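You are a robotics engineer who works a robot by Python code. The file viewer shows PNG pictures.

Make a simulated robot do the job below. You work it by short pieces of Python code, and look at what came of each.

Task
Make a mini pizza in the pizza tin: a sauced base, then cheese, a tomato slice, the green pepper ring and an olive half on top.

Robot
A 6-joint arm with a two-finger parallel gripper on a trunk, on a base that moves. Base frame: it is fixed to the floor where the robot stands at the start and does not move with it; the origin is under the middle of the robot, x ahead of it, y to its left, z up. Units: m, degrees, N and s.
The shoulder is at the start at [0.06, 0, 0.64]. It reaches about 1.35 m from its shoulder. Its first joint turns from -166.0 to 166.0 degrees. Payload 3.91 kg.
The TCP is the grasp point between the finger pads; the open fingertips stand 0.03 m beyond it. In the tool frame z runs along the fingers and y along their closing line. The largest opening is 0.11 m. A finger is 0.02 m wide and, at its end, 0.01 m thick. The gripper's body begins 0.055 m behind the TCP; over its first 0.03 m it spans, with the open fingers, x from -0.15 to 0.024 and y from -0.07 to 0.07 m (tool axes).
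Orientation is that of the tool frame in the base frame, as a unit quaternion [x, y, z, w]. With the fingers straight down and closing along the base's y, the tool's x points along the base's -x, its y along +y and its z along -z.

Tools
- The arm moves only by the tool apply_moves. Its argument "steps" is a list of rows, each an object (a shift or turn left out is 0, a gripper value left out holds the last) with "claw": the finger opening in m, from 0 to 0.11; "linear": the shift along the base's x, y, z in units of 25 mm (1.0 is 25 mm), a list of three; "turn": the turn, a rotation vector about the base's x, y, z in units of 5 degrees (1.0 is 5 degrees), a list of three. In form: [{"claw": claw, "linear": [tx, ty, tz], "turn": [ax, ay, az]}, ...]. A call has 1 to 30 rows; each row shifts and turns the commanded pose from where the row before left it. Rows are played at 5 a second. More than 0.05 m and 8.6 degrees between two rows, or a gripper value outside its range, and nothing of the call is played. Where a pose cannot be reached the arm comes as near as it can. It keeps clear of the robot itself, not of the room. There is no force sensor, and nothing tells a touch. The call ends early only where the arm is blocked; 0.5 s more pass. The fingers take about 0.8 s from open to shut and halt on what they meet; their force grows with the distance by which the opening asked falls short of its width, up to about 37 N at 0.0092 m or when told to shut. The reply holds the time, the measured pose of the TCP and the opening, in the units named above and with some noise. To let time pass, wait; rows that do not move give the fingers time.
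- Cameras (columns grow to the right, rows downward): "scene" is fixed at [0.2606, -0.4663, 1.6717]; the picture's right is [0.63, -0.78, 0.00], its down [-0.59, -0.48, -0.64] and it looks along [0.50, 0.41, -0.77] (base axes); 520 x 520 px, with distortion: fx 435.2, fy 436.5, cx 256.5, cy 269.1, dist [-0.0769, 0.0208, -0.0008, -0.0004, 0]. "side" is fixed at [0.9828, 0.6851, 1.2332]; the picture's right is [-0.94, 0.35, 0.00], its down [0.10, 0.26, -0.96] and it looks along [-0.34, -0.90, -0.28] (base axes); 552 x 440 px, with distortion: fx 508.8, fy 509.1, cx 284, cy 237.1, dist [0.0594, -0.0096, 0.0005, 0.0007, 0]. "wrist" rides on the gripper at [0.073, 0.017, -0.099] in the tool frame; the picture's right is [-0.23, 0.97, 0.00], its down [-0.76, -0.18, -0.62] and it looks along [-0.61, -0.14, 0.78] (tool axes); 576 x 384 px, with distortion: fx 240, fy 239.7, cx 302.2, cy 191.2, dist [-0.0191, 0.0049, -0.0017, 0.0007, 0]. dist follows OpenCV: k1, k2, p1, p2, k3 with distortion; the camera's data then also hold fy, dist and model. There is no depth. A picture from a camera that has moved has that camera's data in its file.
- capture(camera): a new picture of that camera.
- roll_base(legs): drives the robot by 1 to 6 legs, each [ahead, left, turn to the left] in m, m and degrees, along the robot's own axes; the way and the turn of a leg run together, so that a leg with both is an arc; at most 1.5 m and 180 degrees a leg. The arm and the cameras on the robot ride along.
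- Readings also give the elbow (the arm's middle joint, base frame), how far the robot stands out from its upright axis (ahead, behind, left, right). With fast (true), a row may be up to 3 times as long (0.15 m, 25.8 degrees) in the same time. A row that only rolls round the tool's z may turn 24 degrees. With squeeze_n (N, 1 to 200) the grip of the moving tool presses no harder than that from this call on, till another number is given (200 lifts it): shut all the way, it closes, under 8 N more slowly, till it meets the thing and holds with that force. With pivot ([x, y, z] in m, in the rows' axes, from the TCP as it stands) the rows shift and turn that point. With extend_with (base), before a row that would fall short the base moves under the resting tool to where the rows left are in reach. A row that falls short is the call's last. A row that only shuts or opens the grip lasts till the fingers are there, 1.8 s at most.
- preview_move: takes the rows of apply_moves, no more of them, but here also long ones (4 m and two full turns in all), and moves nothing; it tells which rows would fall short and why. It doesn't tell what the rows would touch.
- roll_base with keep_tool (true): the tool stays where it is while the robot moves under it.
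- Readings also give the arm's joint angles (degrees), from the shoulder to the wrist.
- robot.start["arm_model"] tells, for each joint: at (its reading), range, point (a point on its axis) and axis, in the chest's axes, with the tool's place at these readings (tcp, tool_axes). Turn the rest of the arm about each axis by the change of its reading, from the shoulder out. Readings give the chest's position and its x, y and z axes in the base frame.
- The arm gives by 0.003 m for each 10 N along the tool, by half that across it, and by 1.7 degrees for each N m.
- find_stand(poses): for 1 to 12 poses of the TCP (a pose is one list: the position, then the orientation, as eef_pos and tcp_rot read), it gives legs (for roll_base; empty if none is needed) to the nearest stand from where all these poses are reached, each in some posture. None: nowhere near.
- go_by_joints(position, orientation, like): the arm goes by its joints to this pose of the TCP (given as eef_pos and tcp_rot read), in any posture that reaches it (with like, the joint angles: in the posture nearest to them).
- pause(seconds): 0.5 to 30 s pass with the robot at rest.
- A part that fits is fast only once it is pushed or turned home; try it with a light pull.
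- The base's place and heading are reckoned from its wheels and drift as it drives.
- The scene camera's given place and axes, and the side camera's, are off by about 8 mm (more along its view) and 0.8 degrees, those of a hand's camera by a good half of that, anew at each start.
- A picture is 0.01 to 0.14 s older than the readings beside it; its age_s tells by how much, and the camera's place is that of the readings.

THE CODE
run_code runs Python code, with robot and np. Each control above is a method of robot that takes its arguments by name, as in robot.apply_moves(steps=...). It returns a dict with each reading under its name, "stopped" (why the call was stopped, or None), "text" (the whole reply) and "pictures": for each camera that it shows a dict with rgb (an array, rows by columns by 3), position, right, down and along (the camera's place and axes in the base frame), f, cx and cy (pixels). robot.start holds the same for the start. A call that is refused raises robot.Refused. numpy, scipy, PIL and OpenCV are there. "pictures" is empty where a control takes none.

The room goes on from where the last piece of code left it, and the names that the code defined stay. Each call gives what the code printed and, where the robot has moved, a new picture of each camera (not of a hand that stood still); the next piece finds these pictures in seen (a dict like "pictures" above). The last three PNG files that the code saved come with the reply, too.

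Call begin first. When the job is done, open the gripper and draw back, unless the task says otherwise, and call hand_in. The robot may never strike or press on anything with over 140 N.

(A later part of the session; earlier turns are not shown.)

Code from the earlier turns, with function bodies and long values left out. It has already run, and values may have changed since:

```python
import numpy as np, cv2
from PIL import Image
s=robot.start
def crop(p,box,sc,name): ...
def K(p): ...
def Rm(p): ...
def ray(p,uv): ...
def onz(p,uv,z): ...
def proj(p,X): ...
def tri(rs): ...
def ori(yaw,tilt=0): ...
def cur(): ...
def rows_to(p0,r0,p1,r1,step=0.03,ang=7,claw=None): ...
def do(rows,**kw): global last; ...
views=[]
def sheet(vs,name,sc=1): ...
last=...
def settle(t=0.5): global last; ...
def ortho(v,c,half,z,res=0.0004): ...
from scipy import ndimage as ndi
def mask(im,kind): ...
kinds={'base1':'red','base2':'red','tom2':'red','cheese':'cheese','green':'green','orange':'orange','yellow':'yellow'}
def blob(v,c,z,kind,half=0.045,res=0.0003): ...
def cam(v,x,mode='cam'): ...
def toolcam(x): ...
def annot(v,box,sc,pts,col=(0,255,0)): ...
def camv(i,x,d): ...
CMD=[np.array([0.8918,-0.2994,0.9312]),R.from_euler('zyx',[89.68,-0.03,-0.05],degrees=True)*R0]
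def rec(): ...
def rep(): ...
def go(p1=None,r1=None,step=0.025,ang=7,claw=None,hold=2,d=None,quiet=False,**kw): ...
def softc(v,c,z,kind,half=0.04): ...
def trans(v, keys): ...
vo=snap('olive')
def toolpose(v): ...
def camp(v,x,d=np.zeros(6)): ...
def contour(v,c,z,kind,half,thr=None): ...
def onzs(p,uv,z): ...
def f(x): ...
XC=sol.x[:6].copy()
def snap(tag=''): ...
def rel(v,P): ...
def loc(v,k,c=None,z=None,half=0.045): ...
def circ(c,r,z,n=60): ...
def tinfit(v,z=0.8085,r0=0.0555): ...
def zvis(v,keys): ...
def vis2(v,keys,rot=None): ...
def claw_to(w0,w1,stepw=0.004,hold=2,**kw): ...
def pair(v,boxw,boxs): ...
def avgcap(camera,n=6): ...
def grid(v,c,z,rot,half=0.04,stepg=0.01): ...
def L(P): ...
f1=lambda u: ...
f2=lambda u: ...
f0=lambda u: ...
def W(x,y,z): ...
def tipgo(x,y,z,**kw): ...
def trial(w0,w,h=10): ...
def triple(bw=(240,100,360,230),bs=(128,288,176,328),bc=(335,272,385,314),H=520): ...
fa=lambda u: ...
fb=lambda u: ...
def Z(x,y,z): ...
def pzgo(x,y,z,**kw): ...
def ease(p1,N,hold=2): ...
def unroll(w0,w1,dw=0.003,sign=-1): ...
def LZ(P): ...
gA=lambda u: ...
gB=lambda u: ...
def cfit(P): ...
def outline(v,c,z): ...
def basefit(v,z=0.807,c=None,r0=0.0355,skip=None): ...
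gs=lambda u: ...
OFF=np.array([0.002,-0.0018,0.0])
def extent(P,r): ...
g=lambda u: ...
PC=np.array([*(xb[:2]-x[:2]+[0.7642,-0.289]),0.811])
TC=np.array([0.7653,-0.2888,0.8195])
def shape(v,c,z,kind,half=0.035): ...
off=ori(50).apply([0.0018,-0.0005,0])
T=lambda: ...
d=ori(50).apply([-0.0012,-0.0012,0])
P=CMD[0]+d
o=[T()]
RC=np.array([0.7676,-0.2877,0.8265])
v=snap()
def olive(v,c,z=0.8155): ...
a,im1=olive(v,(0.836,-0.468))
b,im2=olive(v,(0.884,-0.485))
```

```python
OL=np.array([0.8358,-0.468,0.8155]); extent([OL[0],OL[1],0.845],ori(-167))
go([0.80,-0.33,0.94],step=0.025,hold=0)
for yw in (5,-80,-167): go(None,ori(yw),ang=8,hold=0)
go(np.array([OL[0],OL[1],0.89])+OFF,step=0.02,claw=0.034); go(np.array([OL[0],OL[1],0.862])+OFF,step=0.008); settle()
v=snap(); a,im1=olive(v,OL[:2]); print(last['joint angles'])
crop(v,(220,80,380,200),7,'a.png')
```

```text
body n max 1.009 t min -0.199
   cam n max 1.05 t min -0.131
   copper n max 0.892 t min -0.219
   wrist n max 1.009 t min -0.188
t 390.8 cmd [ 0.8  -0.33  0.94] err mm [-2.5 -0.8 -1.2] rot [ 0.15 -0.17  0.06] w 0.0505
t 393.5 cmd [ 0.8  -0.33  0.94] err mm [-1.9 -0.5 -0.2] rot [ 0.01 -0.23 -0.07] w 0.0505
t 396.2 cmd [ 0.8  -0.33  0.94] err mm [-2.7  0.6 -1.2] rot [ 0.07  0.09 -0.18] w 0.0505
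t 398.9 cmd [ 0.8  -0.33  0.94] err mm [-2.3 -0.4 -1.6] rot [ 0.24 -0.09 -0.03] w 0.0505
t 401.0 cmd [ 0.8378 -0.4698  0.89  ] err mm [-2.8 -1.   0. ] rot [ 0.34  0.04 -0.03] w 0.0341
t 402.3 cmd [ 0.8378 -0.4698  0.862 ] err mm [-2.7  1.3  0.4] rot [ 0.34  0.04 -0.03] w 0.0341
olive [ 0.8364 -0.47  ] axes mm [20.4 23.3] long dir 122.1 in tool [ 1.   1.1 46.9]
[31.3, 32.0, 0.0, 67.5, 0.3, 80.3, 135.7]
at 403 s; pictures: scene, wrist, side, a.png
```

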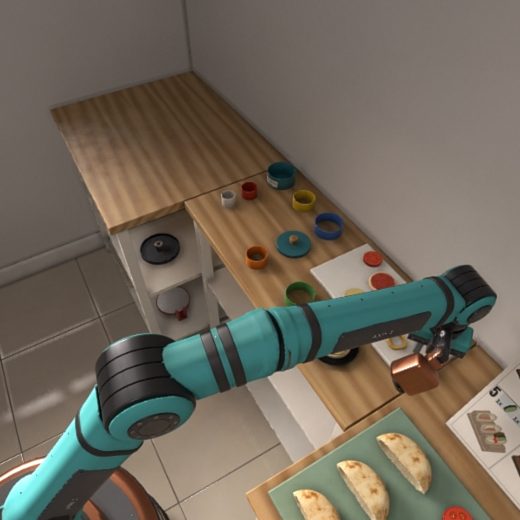

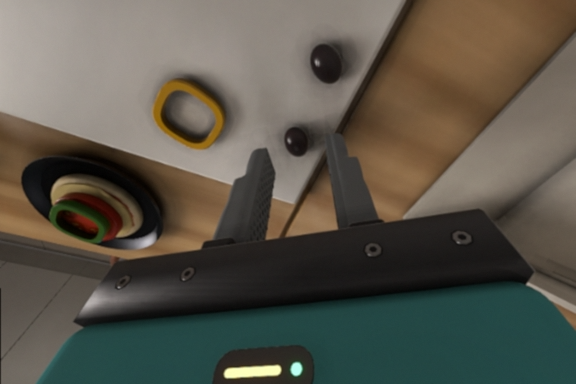

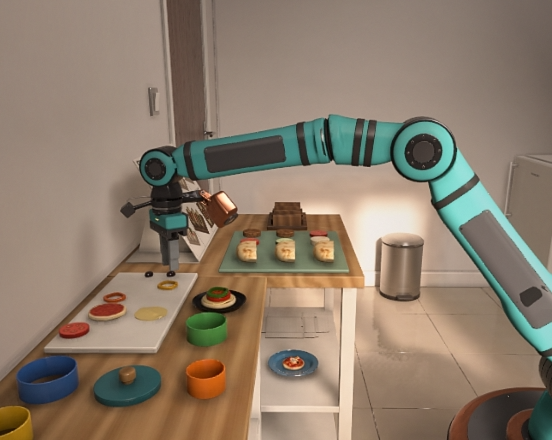

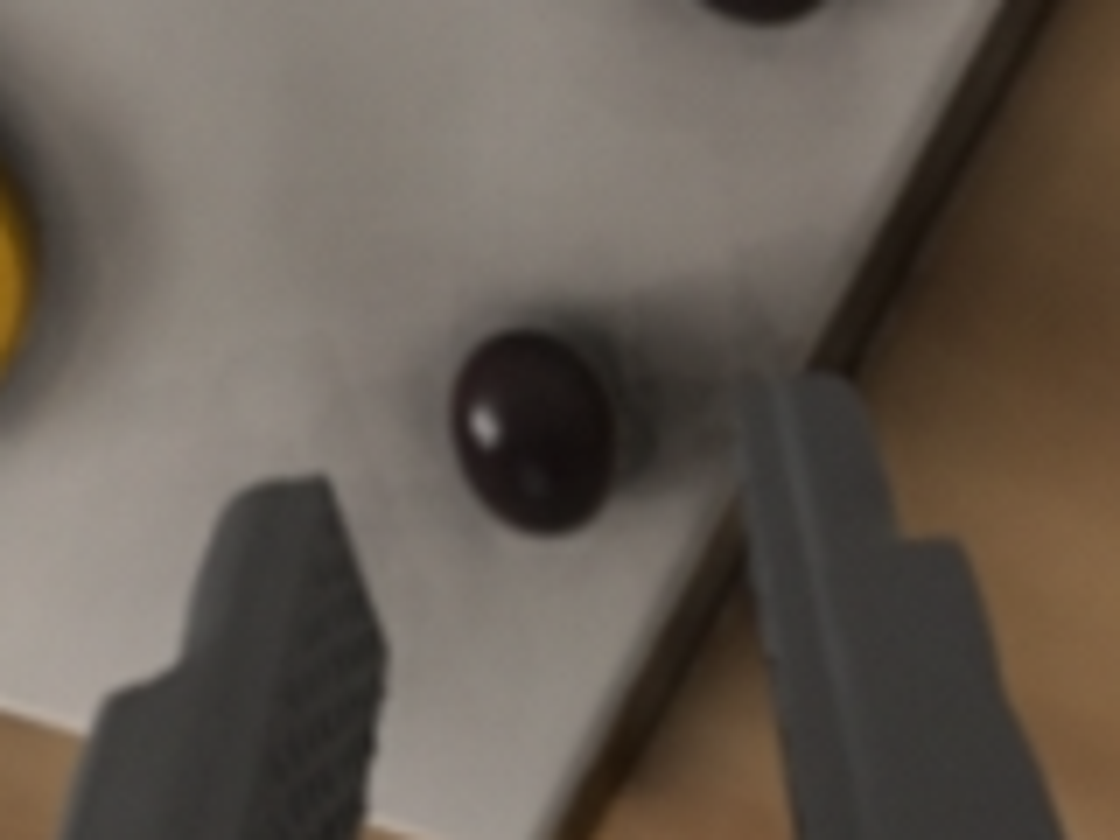

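```python
Pq=onz(v,np.array((533,432))/7+[220,80]-.5,0.8165); print(Pq,rel(v,Pq))
d=v['rot'].apply([rel(v,Pq)[0],rel(v,Pq)[1]+0.4,0])/1000; d[2]=0
go([*(CMD[0]+d)[:2],0.8443],step=0.003,claw=0.028); v=snap(); print(v['eef']); o=[pair(v,(240,105,360,195),(150,250,200,288))]
do([{'claw':0.010}]+[{}]*5,squeeze_n=3); rep(); settle(0.6); rep()
v=snap(); zg=v['eef'][2]; print(zg); o.append(pair(v,(240,105,360,195),(150,250,200,288)))
go(d=[0,0,0.010],step=0.003,hold=0); go(d=[0,0,0.015],step=0.006); settle()
v=snap(); o.append(pair(v,(240,105,360,195),(150,240,200,278))); vh=v
Image.fromarray(np.vstack(o)).save('a.png')
```

```text
[ 0.8363 -0.4671  0.8165] [ 1.5 -1.8 46. ]
t 404.5 cmd [ 0.8389 -0.4681  0.8443] err mm [-2.   0.9  0.5] rot [0.32 0.27 0.09] w 0.0282
[ 0.8369 -0.4668  0.8443]
t 406.7 cmd [ 0.8389 -0.4681  0.8443] err mm [-2.   0.6  0.4] rot [ 0.23  0.03 -0.03] w 0.0162
t 407.3 cmd [ 0.8389 -0.4681  0.8443] err mm [-1.9  0.6  0.4] rot [ 0.23  0.03 -0.03] w 0.0162
0.8441082467323444
t 408.4 cmd [ 0.8389 -0.4681  0.8543] err mm [-2.3  0.7 -0.2] rot [ 0.23  0.03 -0.03] w 0.0162
t 409.5 cmd [ 0.8389 -0.4681  0.8693] err mm [-1.7 -0.5  0.2] rot [ 0.24 -0.09 -0.03] w 0.0162
at 410 s; pictures: scene, wrist, side, a.png
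```

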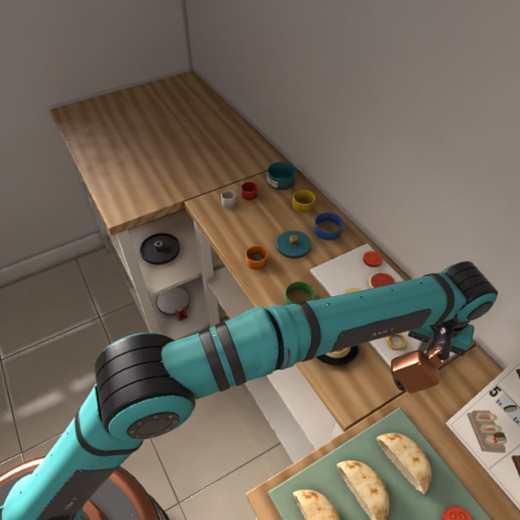

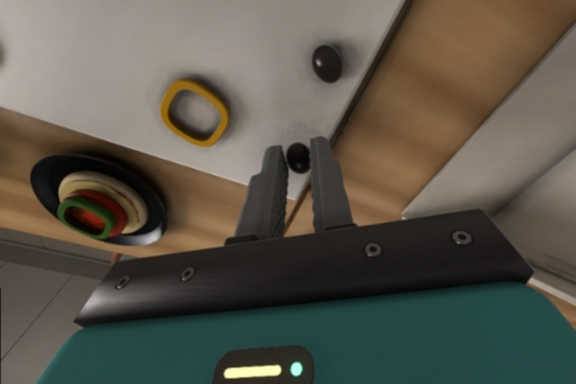

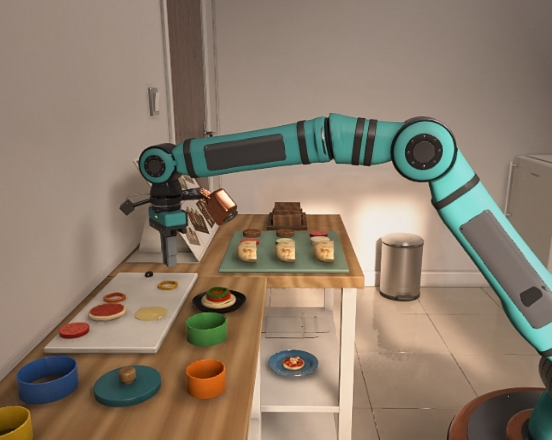

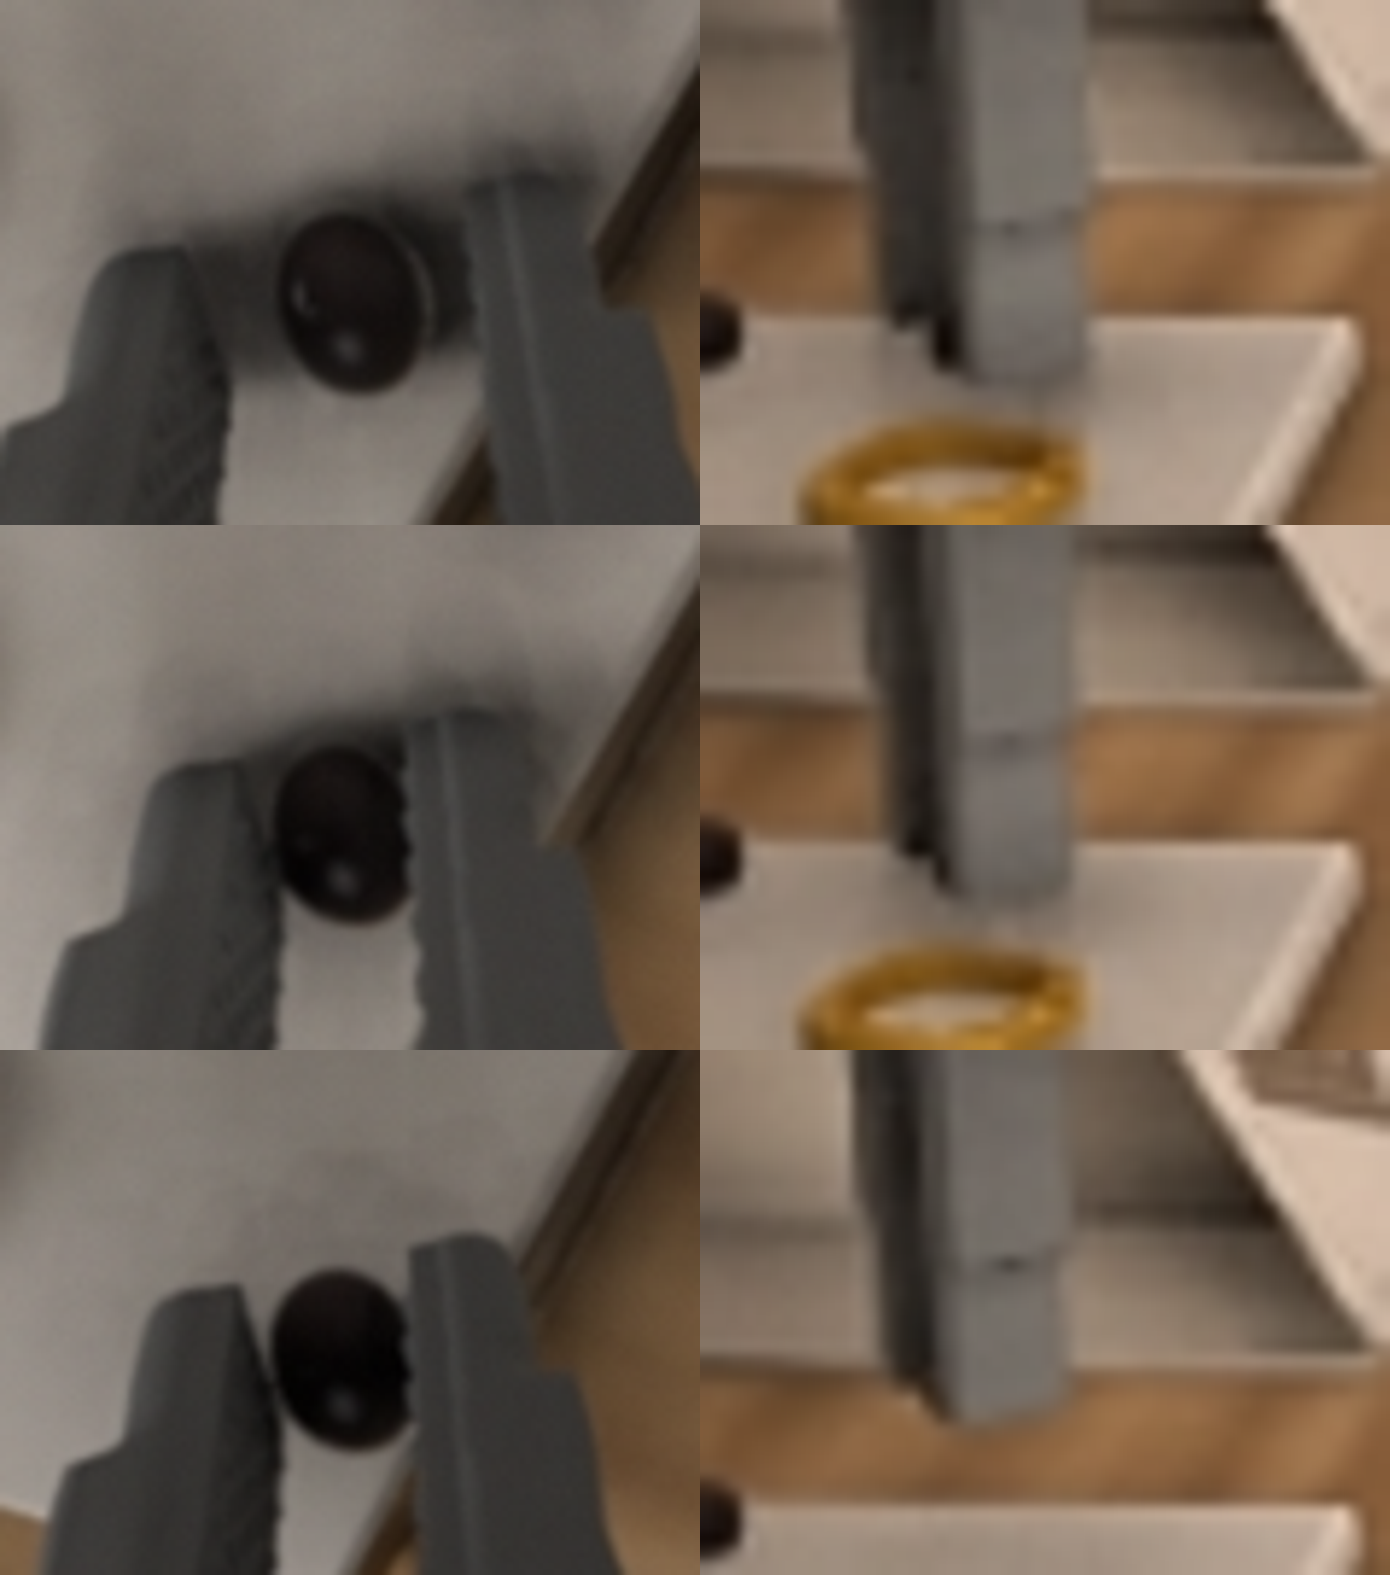

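```python
Pq=onz(vh,np.array((342,310))/5.833+[240,105]-.5,vh['eef'][2]-0.0276); ot=rel(vh,Pq); print('olive in tool',ot)
off=ori(-167).apply([ot[0]/1000,ot[1]/1000,0]); off[2]=0
go(d=[0,0.005,0.03],step=0.01,hold=0,quiet=True)
ease(np.array([RC[0],RC[1],0.90])-off+OFF,18); settle(); v=snap(); x,_=tinfit(v)
annot(v,(220,60,380,190),7,[(proj(v,circ(RC,0.0155,0.830)),(0,0,255))]).save('b.png')
go(np.array([RC[0],RC[1],0.867])-off+OFF,step=0.006); settle(); v=snap(); x,_=tinfit(v); print(v['eef'],rel(v,RC))
annot(v,(220,80,380,210),7,[(proj(v,circ(RC,0.0155,0.830)),(0,0,255))]).save('c.png')
Image.fromarray(T()).save('a.png')
```

```text
olive in tool [-0.6 -0.3 27.6]
t 415.3 cmd [ 0.7703 -0.2897  0.9   ] err mm [-3.4 -0.1 -0.6] rot [ 0.23  0.03 -0.03] w 0.0162
tin 82 [ 0.7629 -0.2891  0.0559] rms 0.00049 in tool [-4.4 -0.5 91. ]
t 417.5 cmd [ 0.7703 -0.2897  0.867 ] err mm [-4.6 -0.1  1.7] rot [ 0.23  0.03 -0.03] w 0.0162
tin 85 [ 0.7632 -0.2897  0.056 ] rms 0.00045 in tool [-3.6 -0.3 59.5]
[ 0.7668 -0.2894  0.868 ] [ 1.1 -1.3 41.5]
at 418 s; pictures: scene, wrist, side, b.png, c.png, a.png
```

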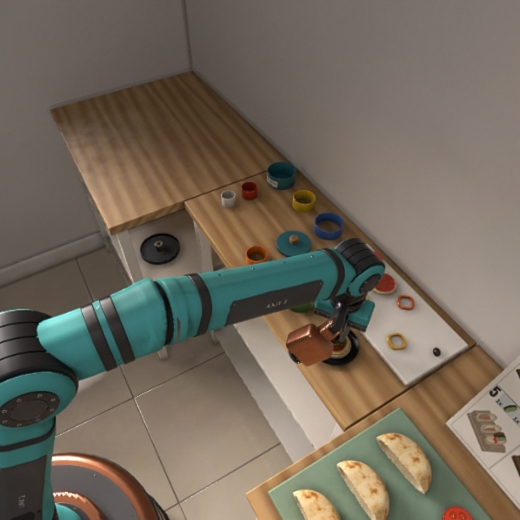

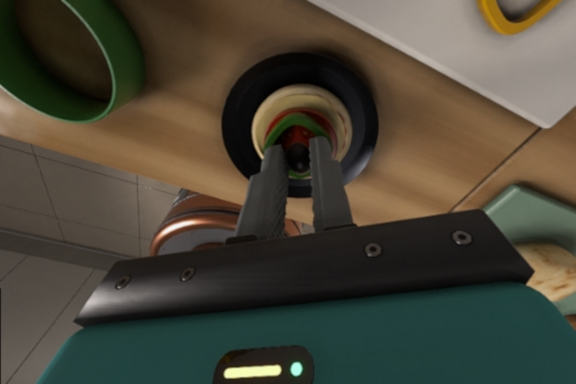

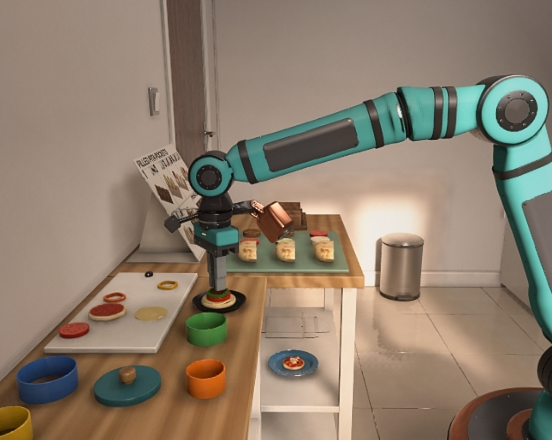

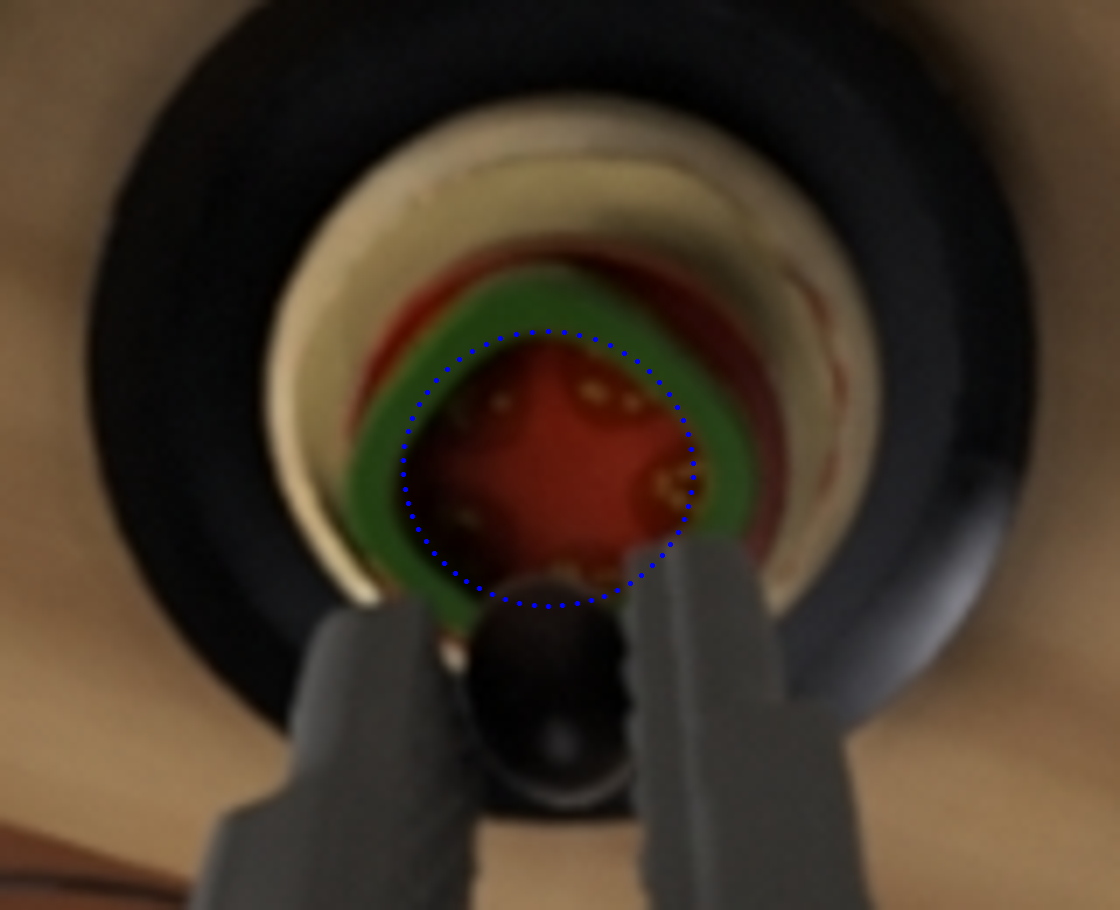

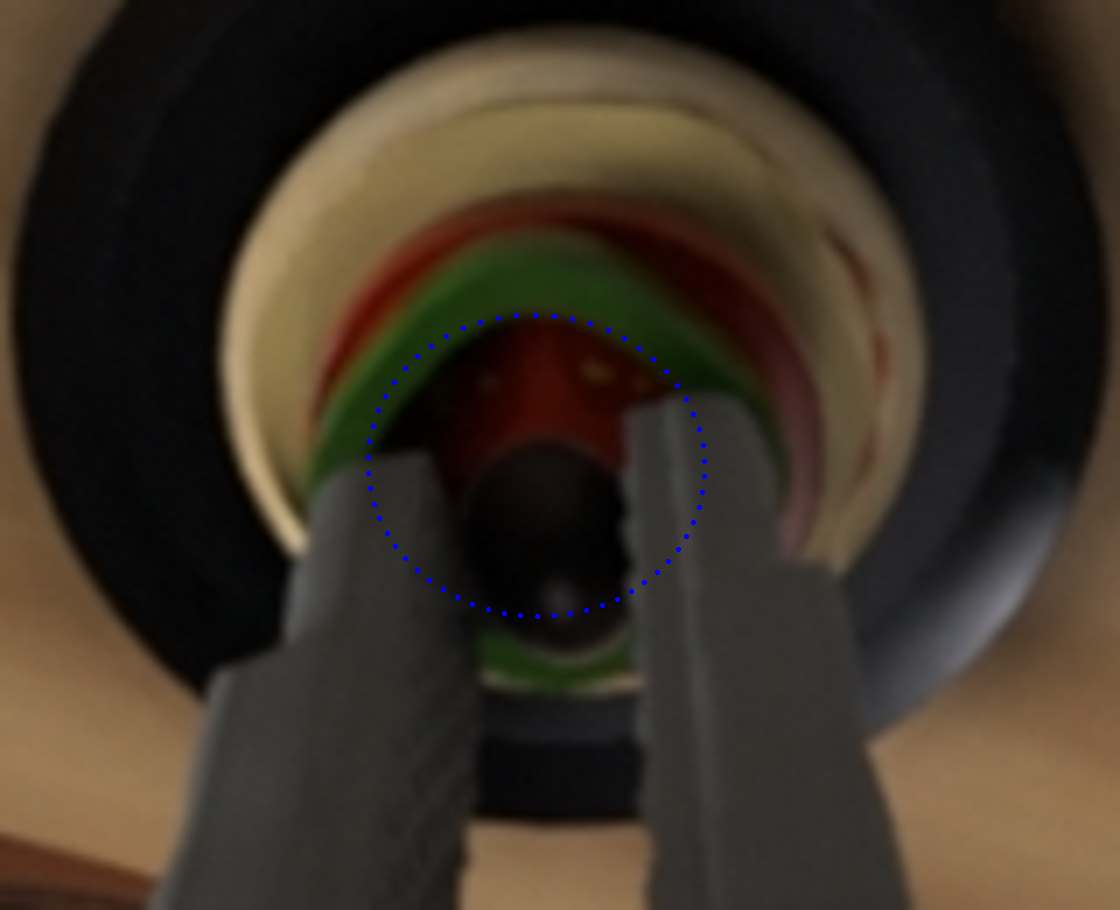

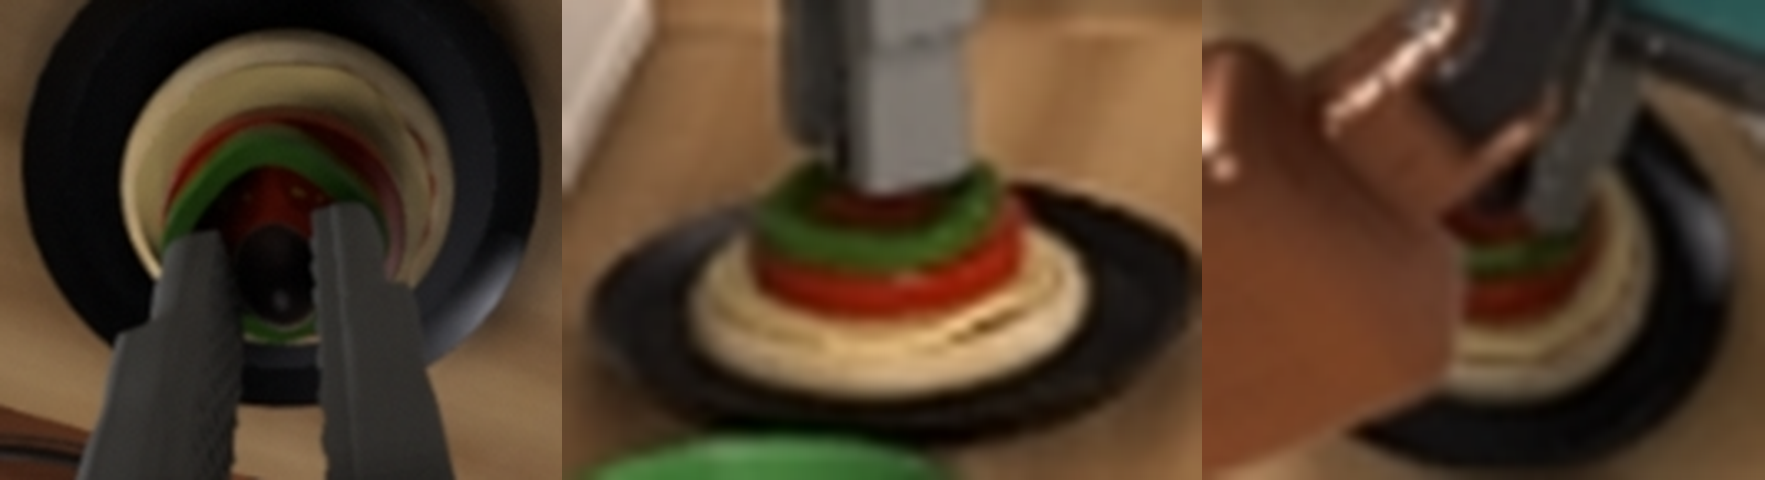

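```python
P=CMD[0].copy()
go([P[0],P[1],0.8618],step=0.0015,hold=2); v=snap(); x,_=tinfit(v); print(v['eef'],rel(v,RC)); o=[T()]
do([{'claw':0.0235}]+[{}]*4); rep(); o.append(T())
go(d=[0,0,0.018],step=0.003,hold=0); go([P[0]-0.006,P[1],0.905],step=0.008,claw=0.07); settle(1.5); o.append(T())
v=snap(); x,_=tinfit(v); xb=basefit(v,c=PC)
Image.fromarray(np.vstack(o)).save('a.png'); crop(v,(200,10,400,190),5,'b.png')
```

```text
t 419.3 cmd [ 0.7703 -0.2897  0.8618] err mm [-2.8  0.6  1.3] rot [ 0.23  0.03 -0.03] w 0.0162
tin 85 [ 0.7628 -0.2893  0.0563] rms 0.00048 in tool [-4.8 -0.8 54. ]
[ 0.7677 -0.2892  0.8625] [ 0.3 -1.3 36. ]
t 420.7 cmd [ 0.7703 -0.2897  0.8618] err mm [-2.4  0.5  1.2] rot [ 0.23  0.03 -0.03] w 0.0232
t 422.5 cmd [ 0.7703 -0.2897  0.8798] err mm [-3.8 -1.3  1.4] rot [ 0.34  0.04 -0.03] w 0.0232
t 423.8 cmd [ 0.7643 -0.2897  0.905 ] err mm [-1.8  1.7  0.6] rot [ 0.44  0.17 -0.03] w 0.0699
tin 106 [ 0.7625 -0.2886  0.056 ] rms 0.00046 in tool [ 0.4  1.4 97.3]
base 90 [ 0.7628 -0.2897  0.0363] rms 0.0002 in tool [ 0.5  2.6 98.8] LZ [-0.1 -1.6  0. ]
at 425 s; pictures: scene, wrist, side, a.png, b.png
```

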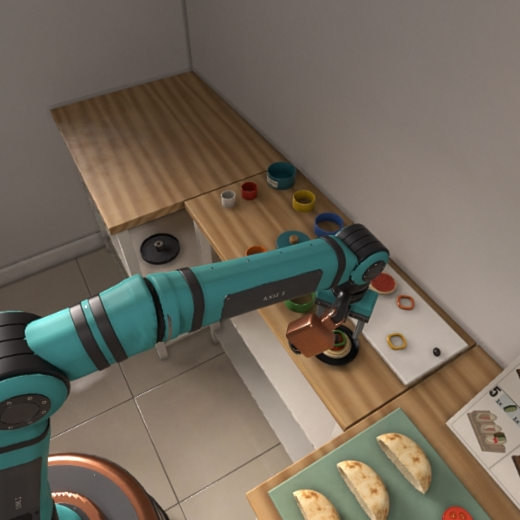

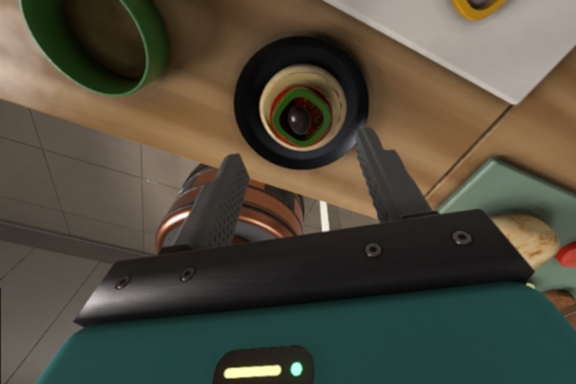

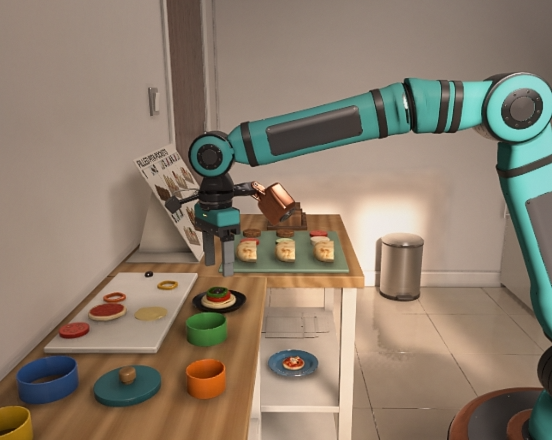

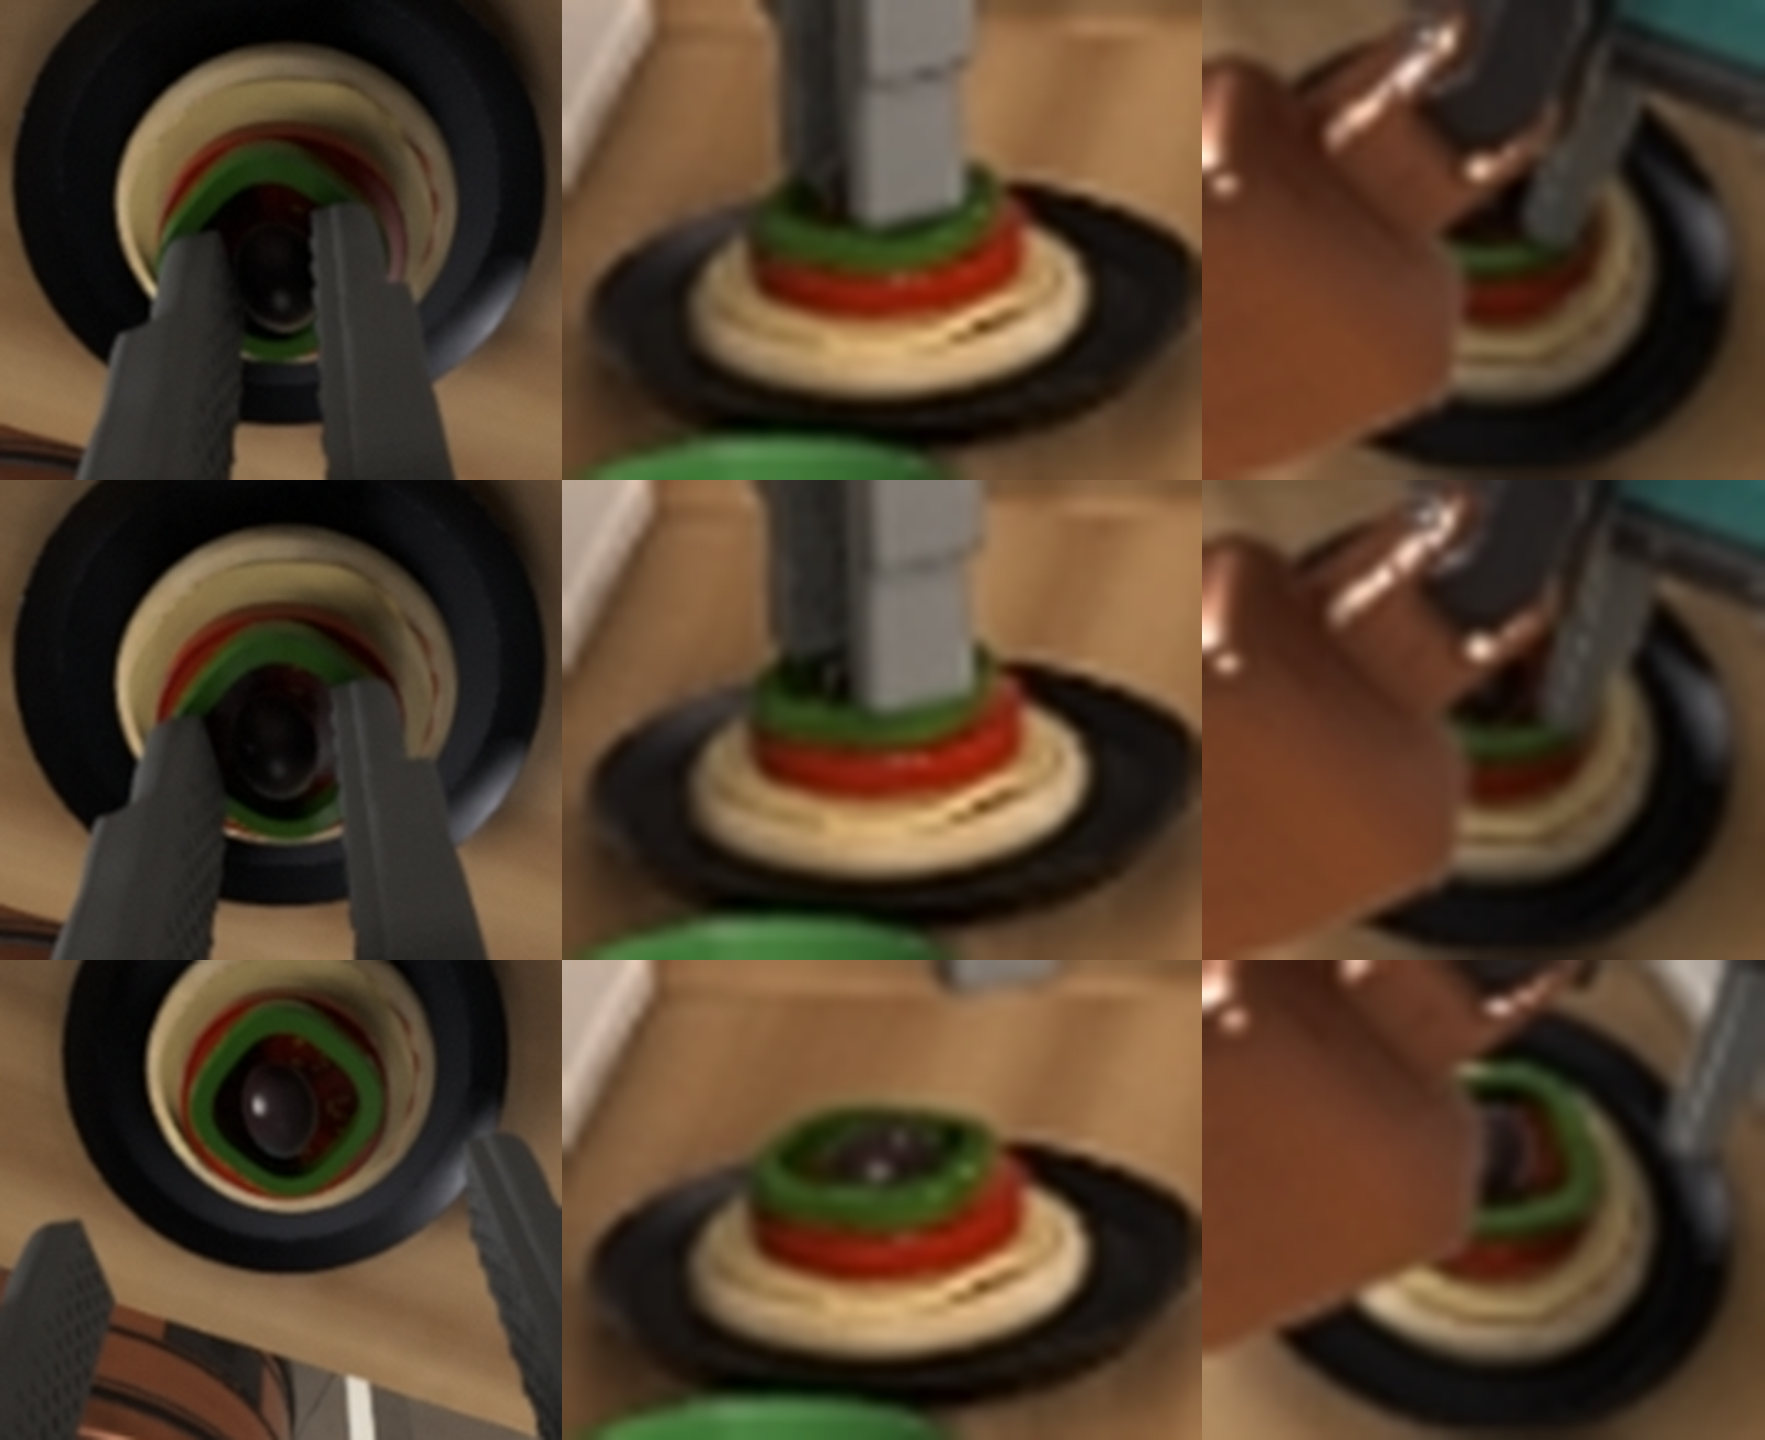

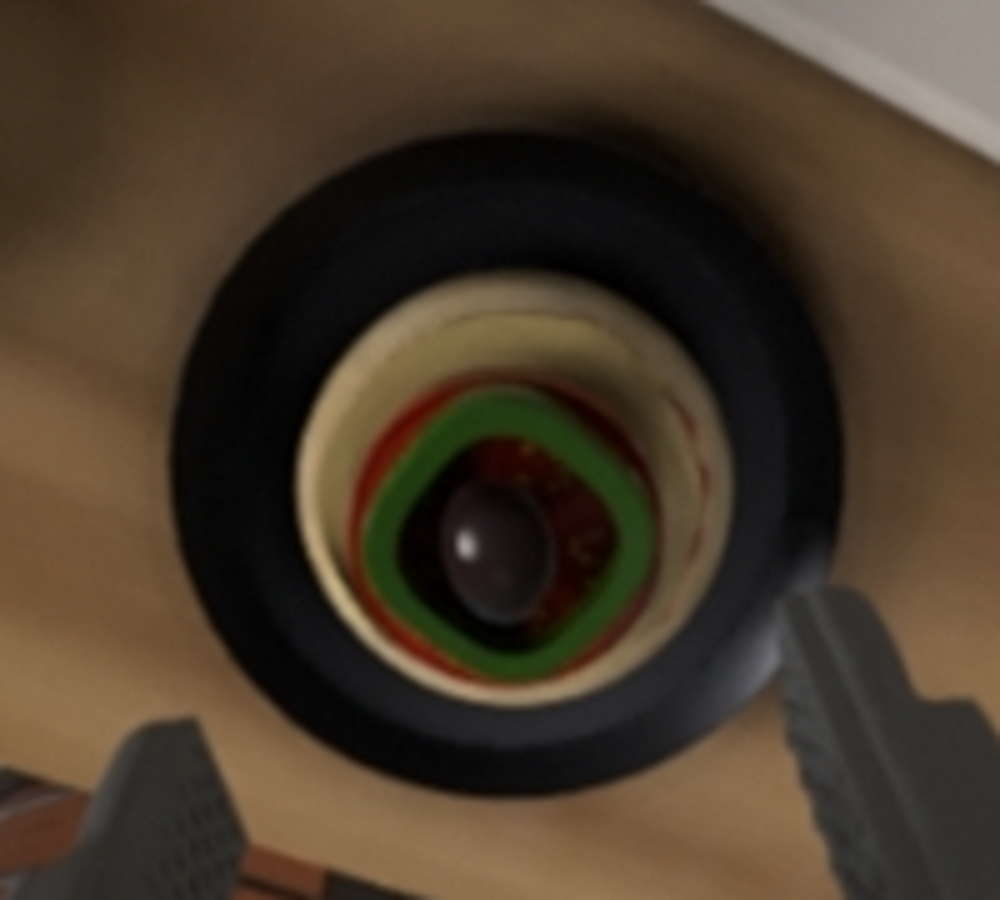

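```python
v1=snap(); settle(8.0); v2=snap()
dd=np.abs(cv2.GaussianBlur(v1['rgb'].astype(np.float32),(5,5),1)-cv2.GaussianBlur(v2['rgb'].astype(np.float32),(5,5),1))[30:175,230:375]; print('change over 8 s',dd.mean(),dd.max())
go(d=[0,0,0.10],step=0.02,claw=0.11,hold=0,squeeze_n=200)
go([0.62,-0.05,1.12],ori(-85),step=0.03,hold=0); go([0.53,0.20,1.13],ori(0),step=0.03); settle(2.0)
a=avgcap('scene',3); b_=avgcap('side',3)
def two(p,q,box,sc):
    return np.hstack([np.array(Image.fromarray(x['rgb']).crop(box).resize((int((box[2]-box[0])*sc),int((box[3]-box[1])*sc)),Image.LANCZOS)) for x in (p,q)])
Image.fromarray(two(s['pictures']['scene'],a,(210,150,520,520),2.6)).save('a.png')
Image.fromarray(two(s['pictures']['side'],b_,(0,140,360,440),2.4)).save('b.png')
Image.fromarray(np.hstack([np.array(Image.fromarray(a['rgb']).crop((302,316,368,372)).resize((660,560),Image.LANCZOS)),np.array(Image.fromarray(b_['rgb']).crop((187,272,253,328)).resize((660,560),Image.LANCZOS))])).save('c.png')
```

```text
change over 8 s 3.1501293 10.967804
t 435.1 cmd [ 0.7643 -0.2897  1.005 ] err mm [-2.3  2.1 -0.5] rot [ 0.    0.   -0.03] w 0.1097
t 438.8 cmd [ 0.62 -0.05  1.12] err mm [-0.4  0.   1.5] rot [-0.17  0.15 -0.06] w 0.1097
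t 442.2 cmd [0.53 0.2  1.13] err mm [-1.2  1.5  1.8] rot [0. 0. 0.] w 0.1097
at 444 s; pictures: scene, wrist, side, a.png, b.png, c.png
```

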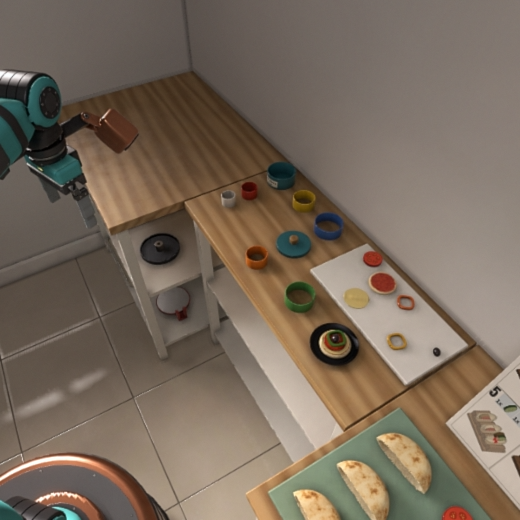

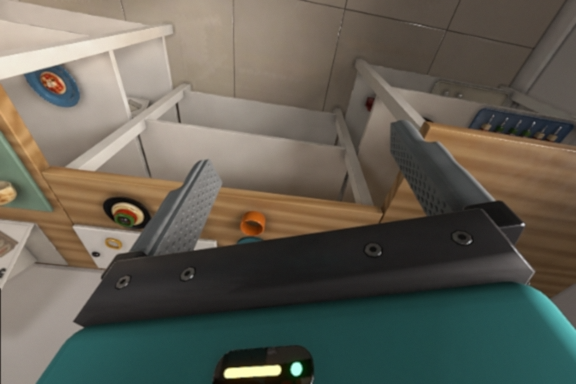

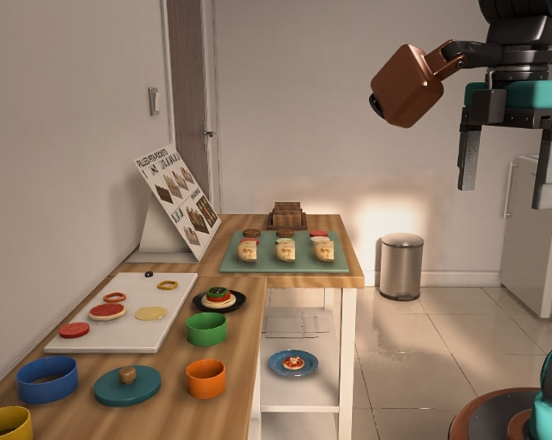

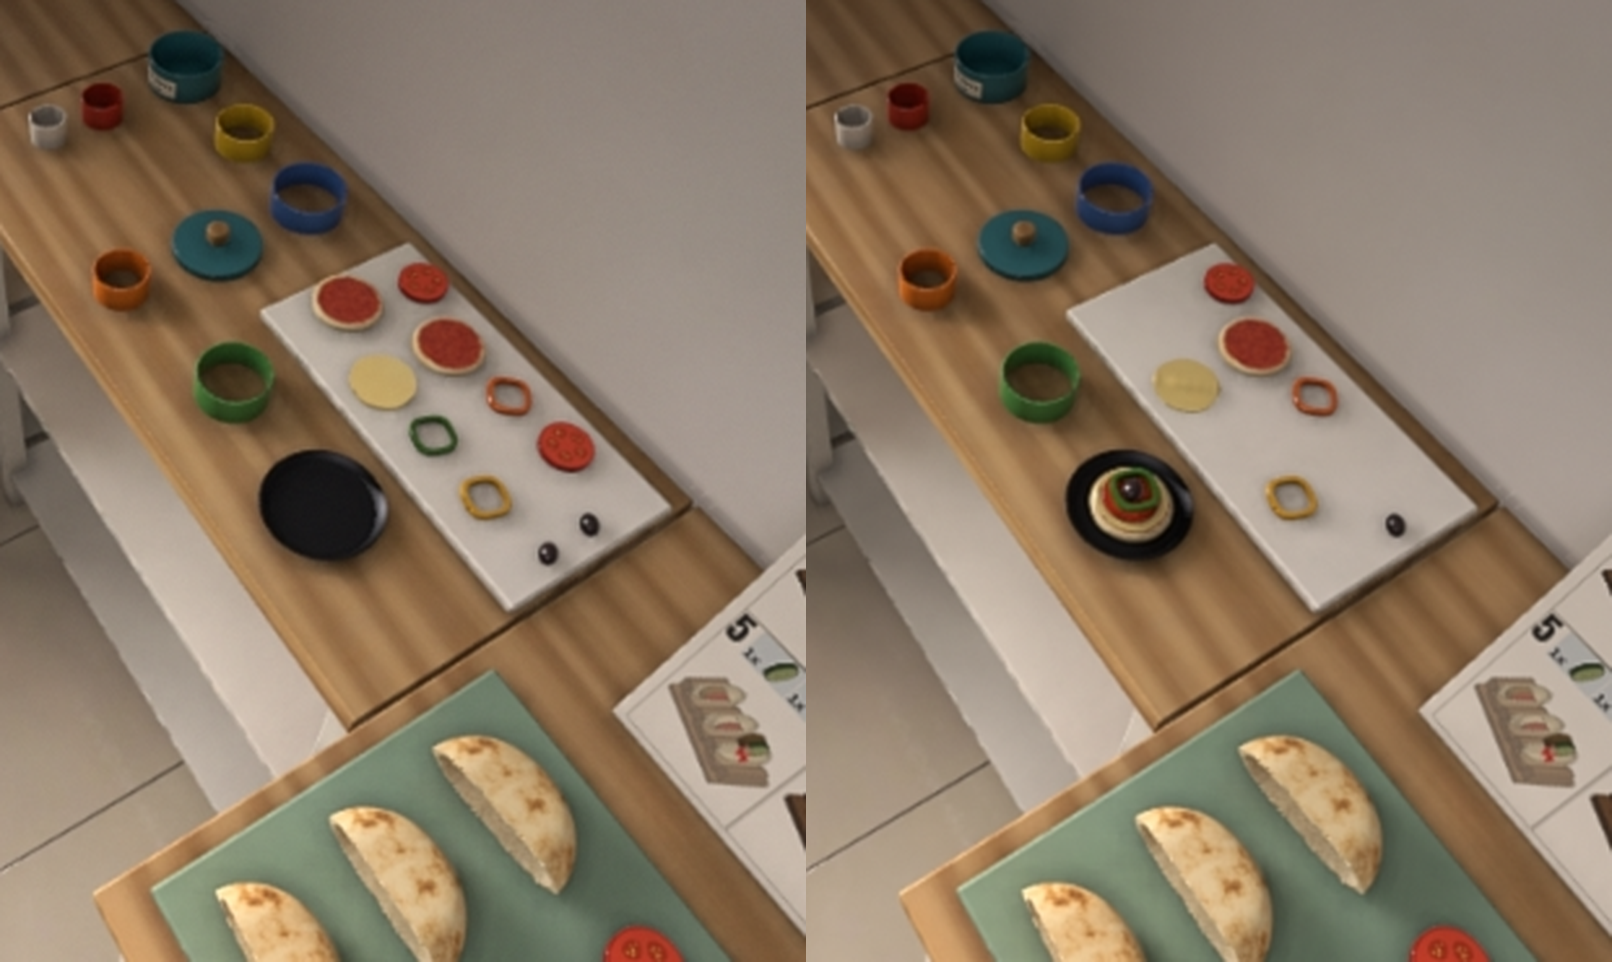

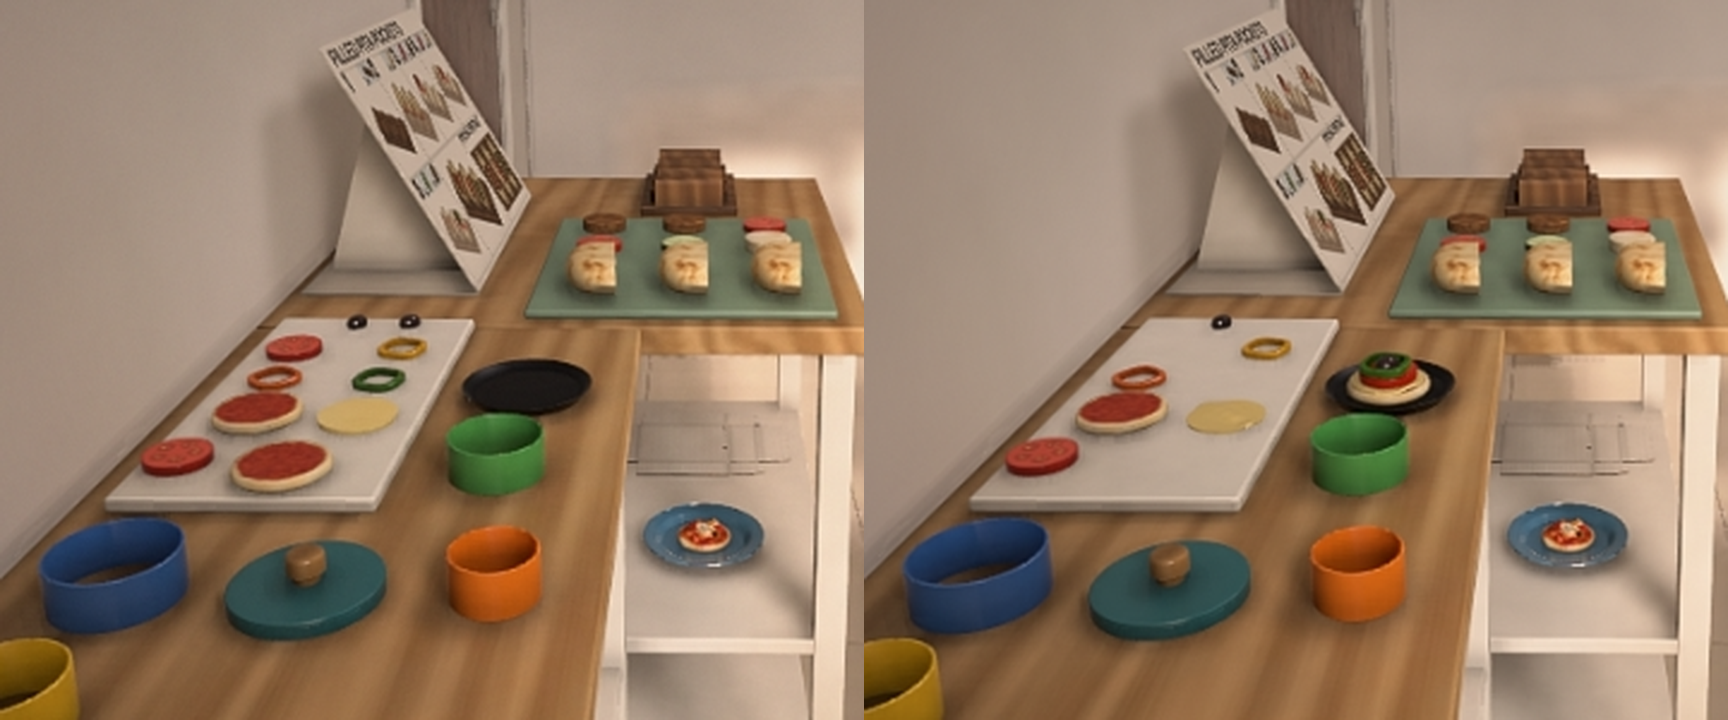

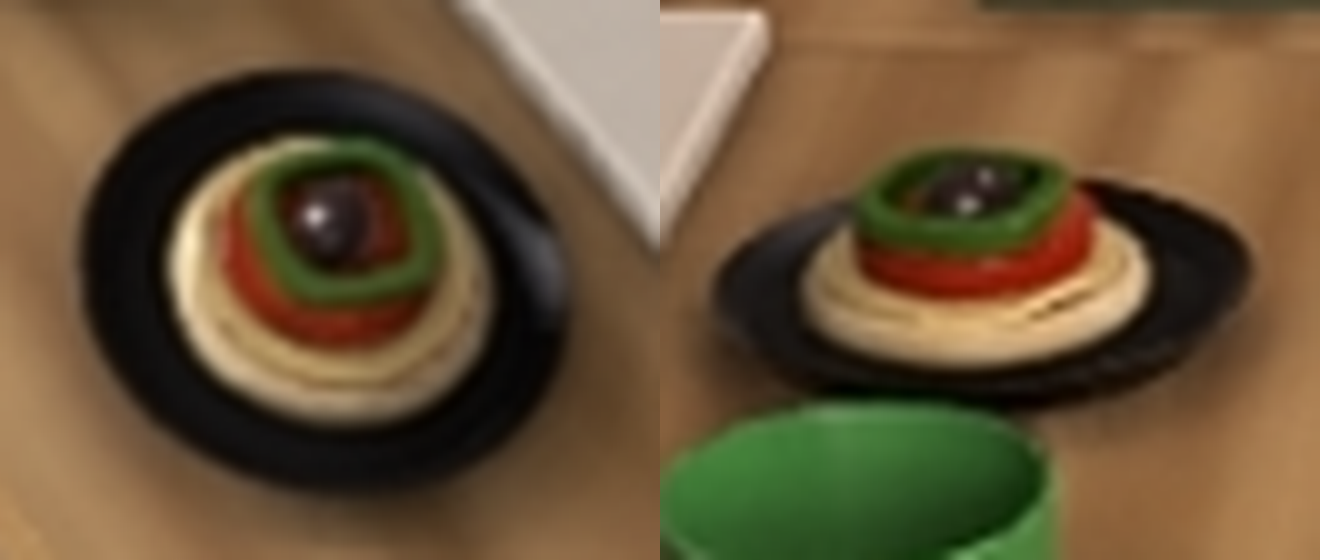

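Request:
hand_in()

```text
Handed in.
```

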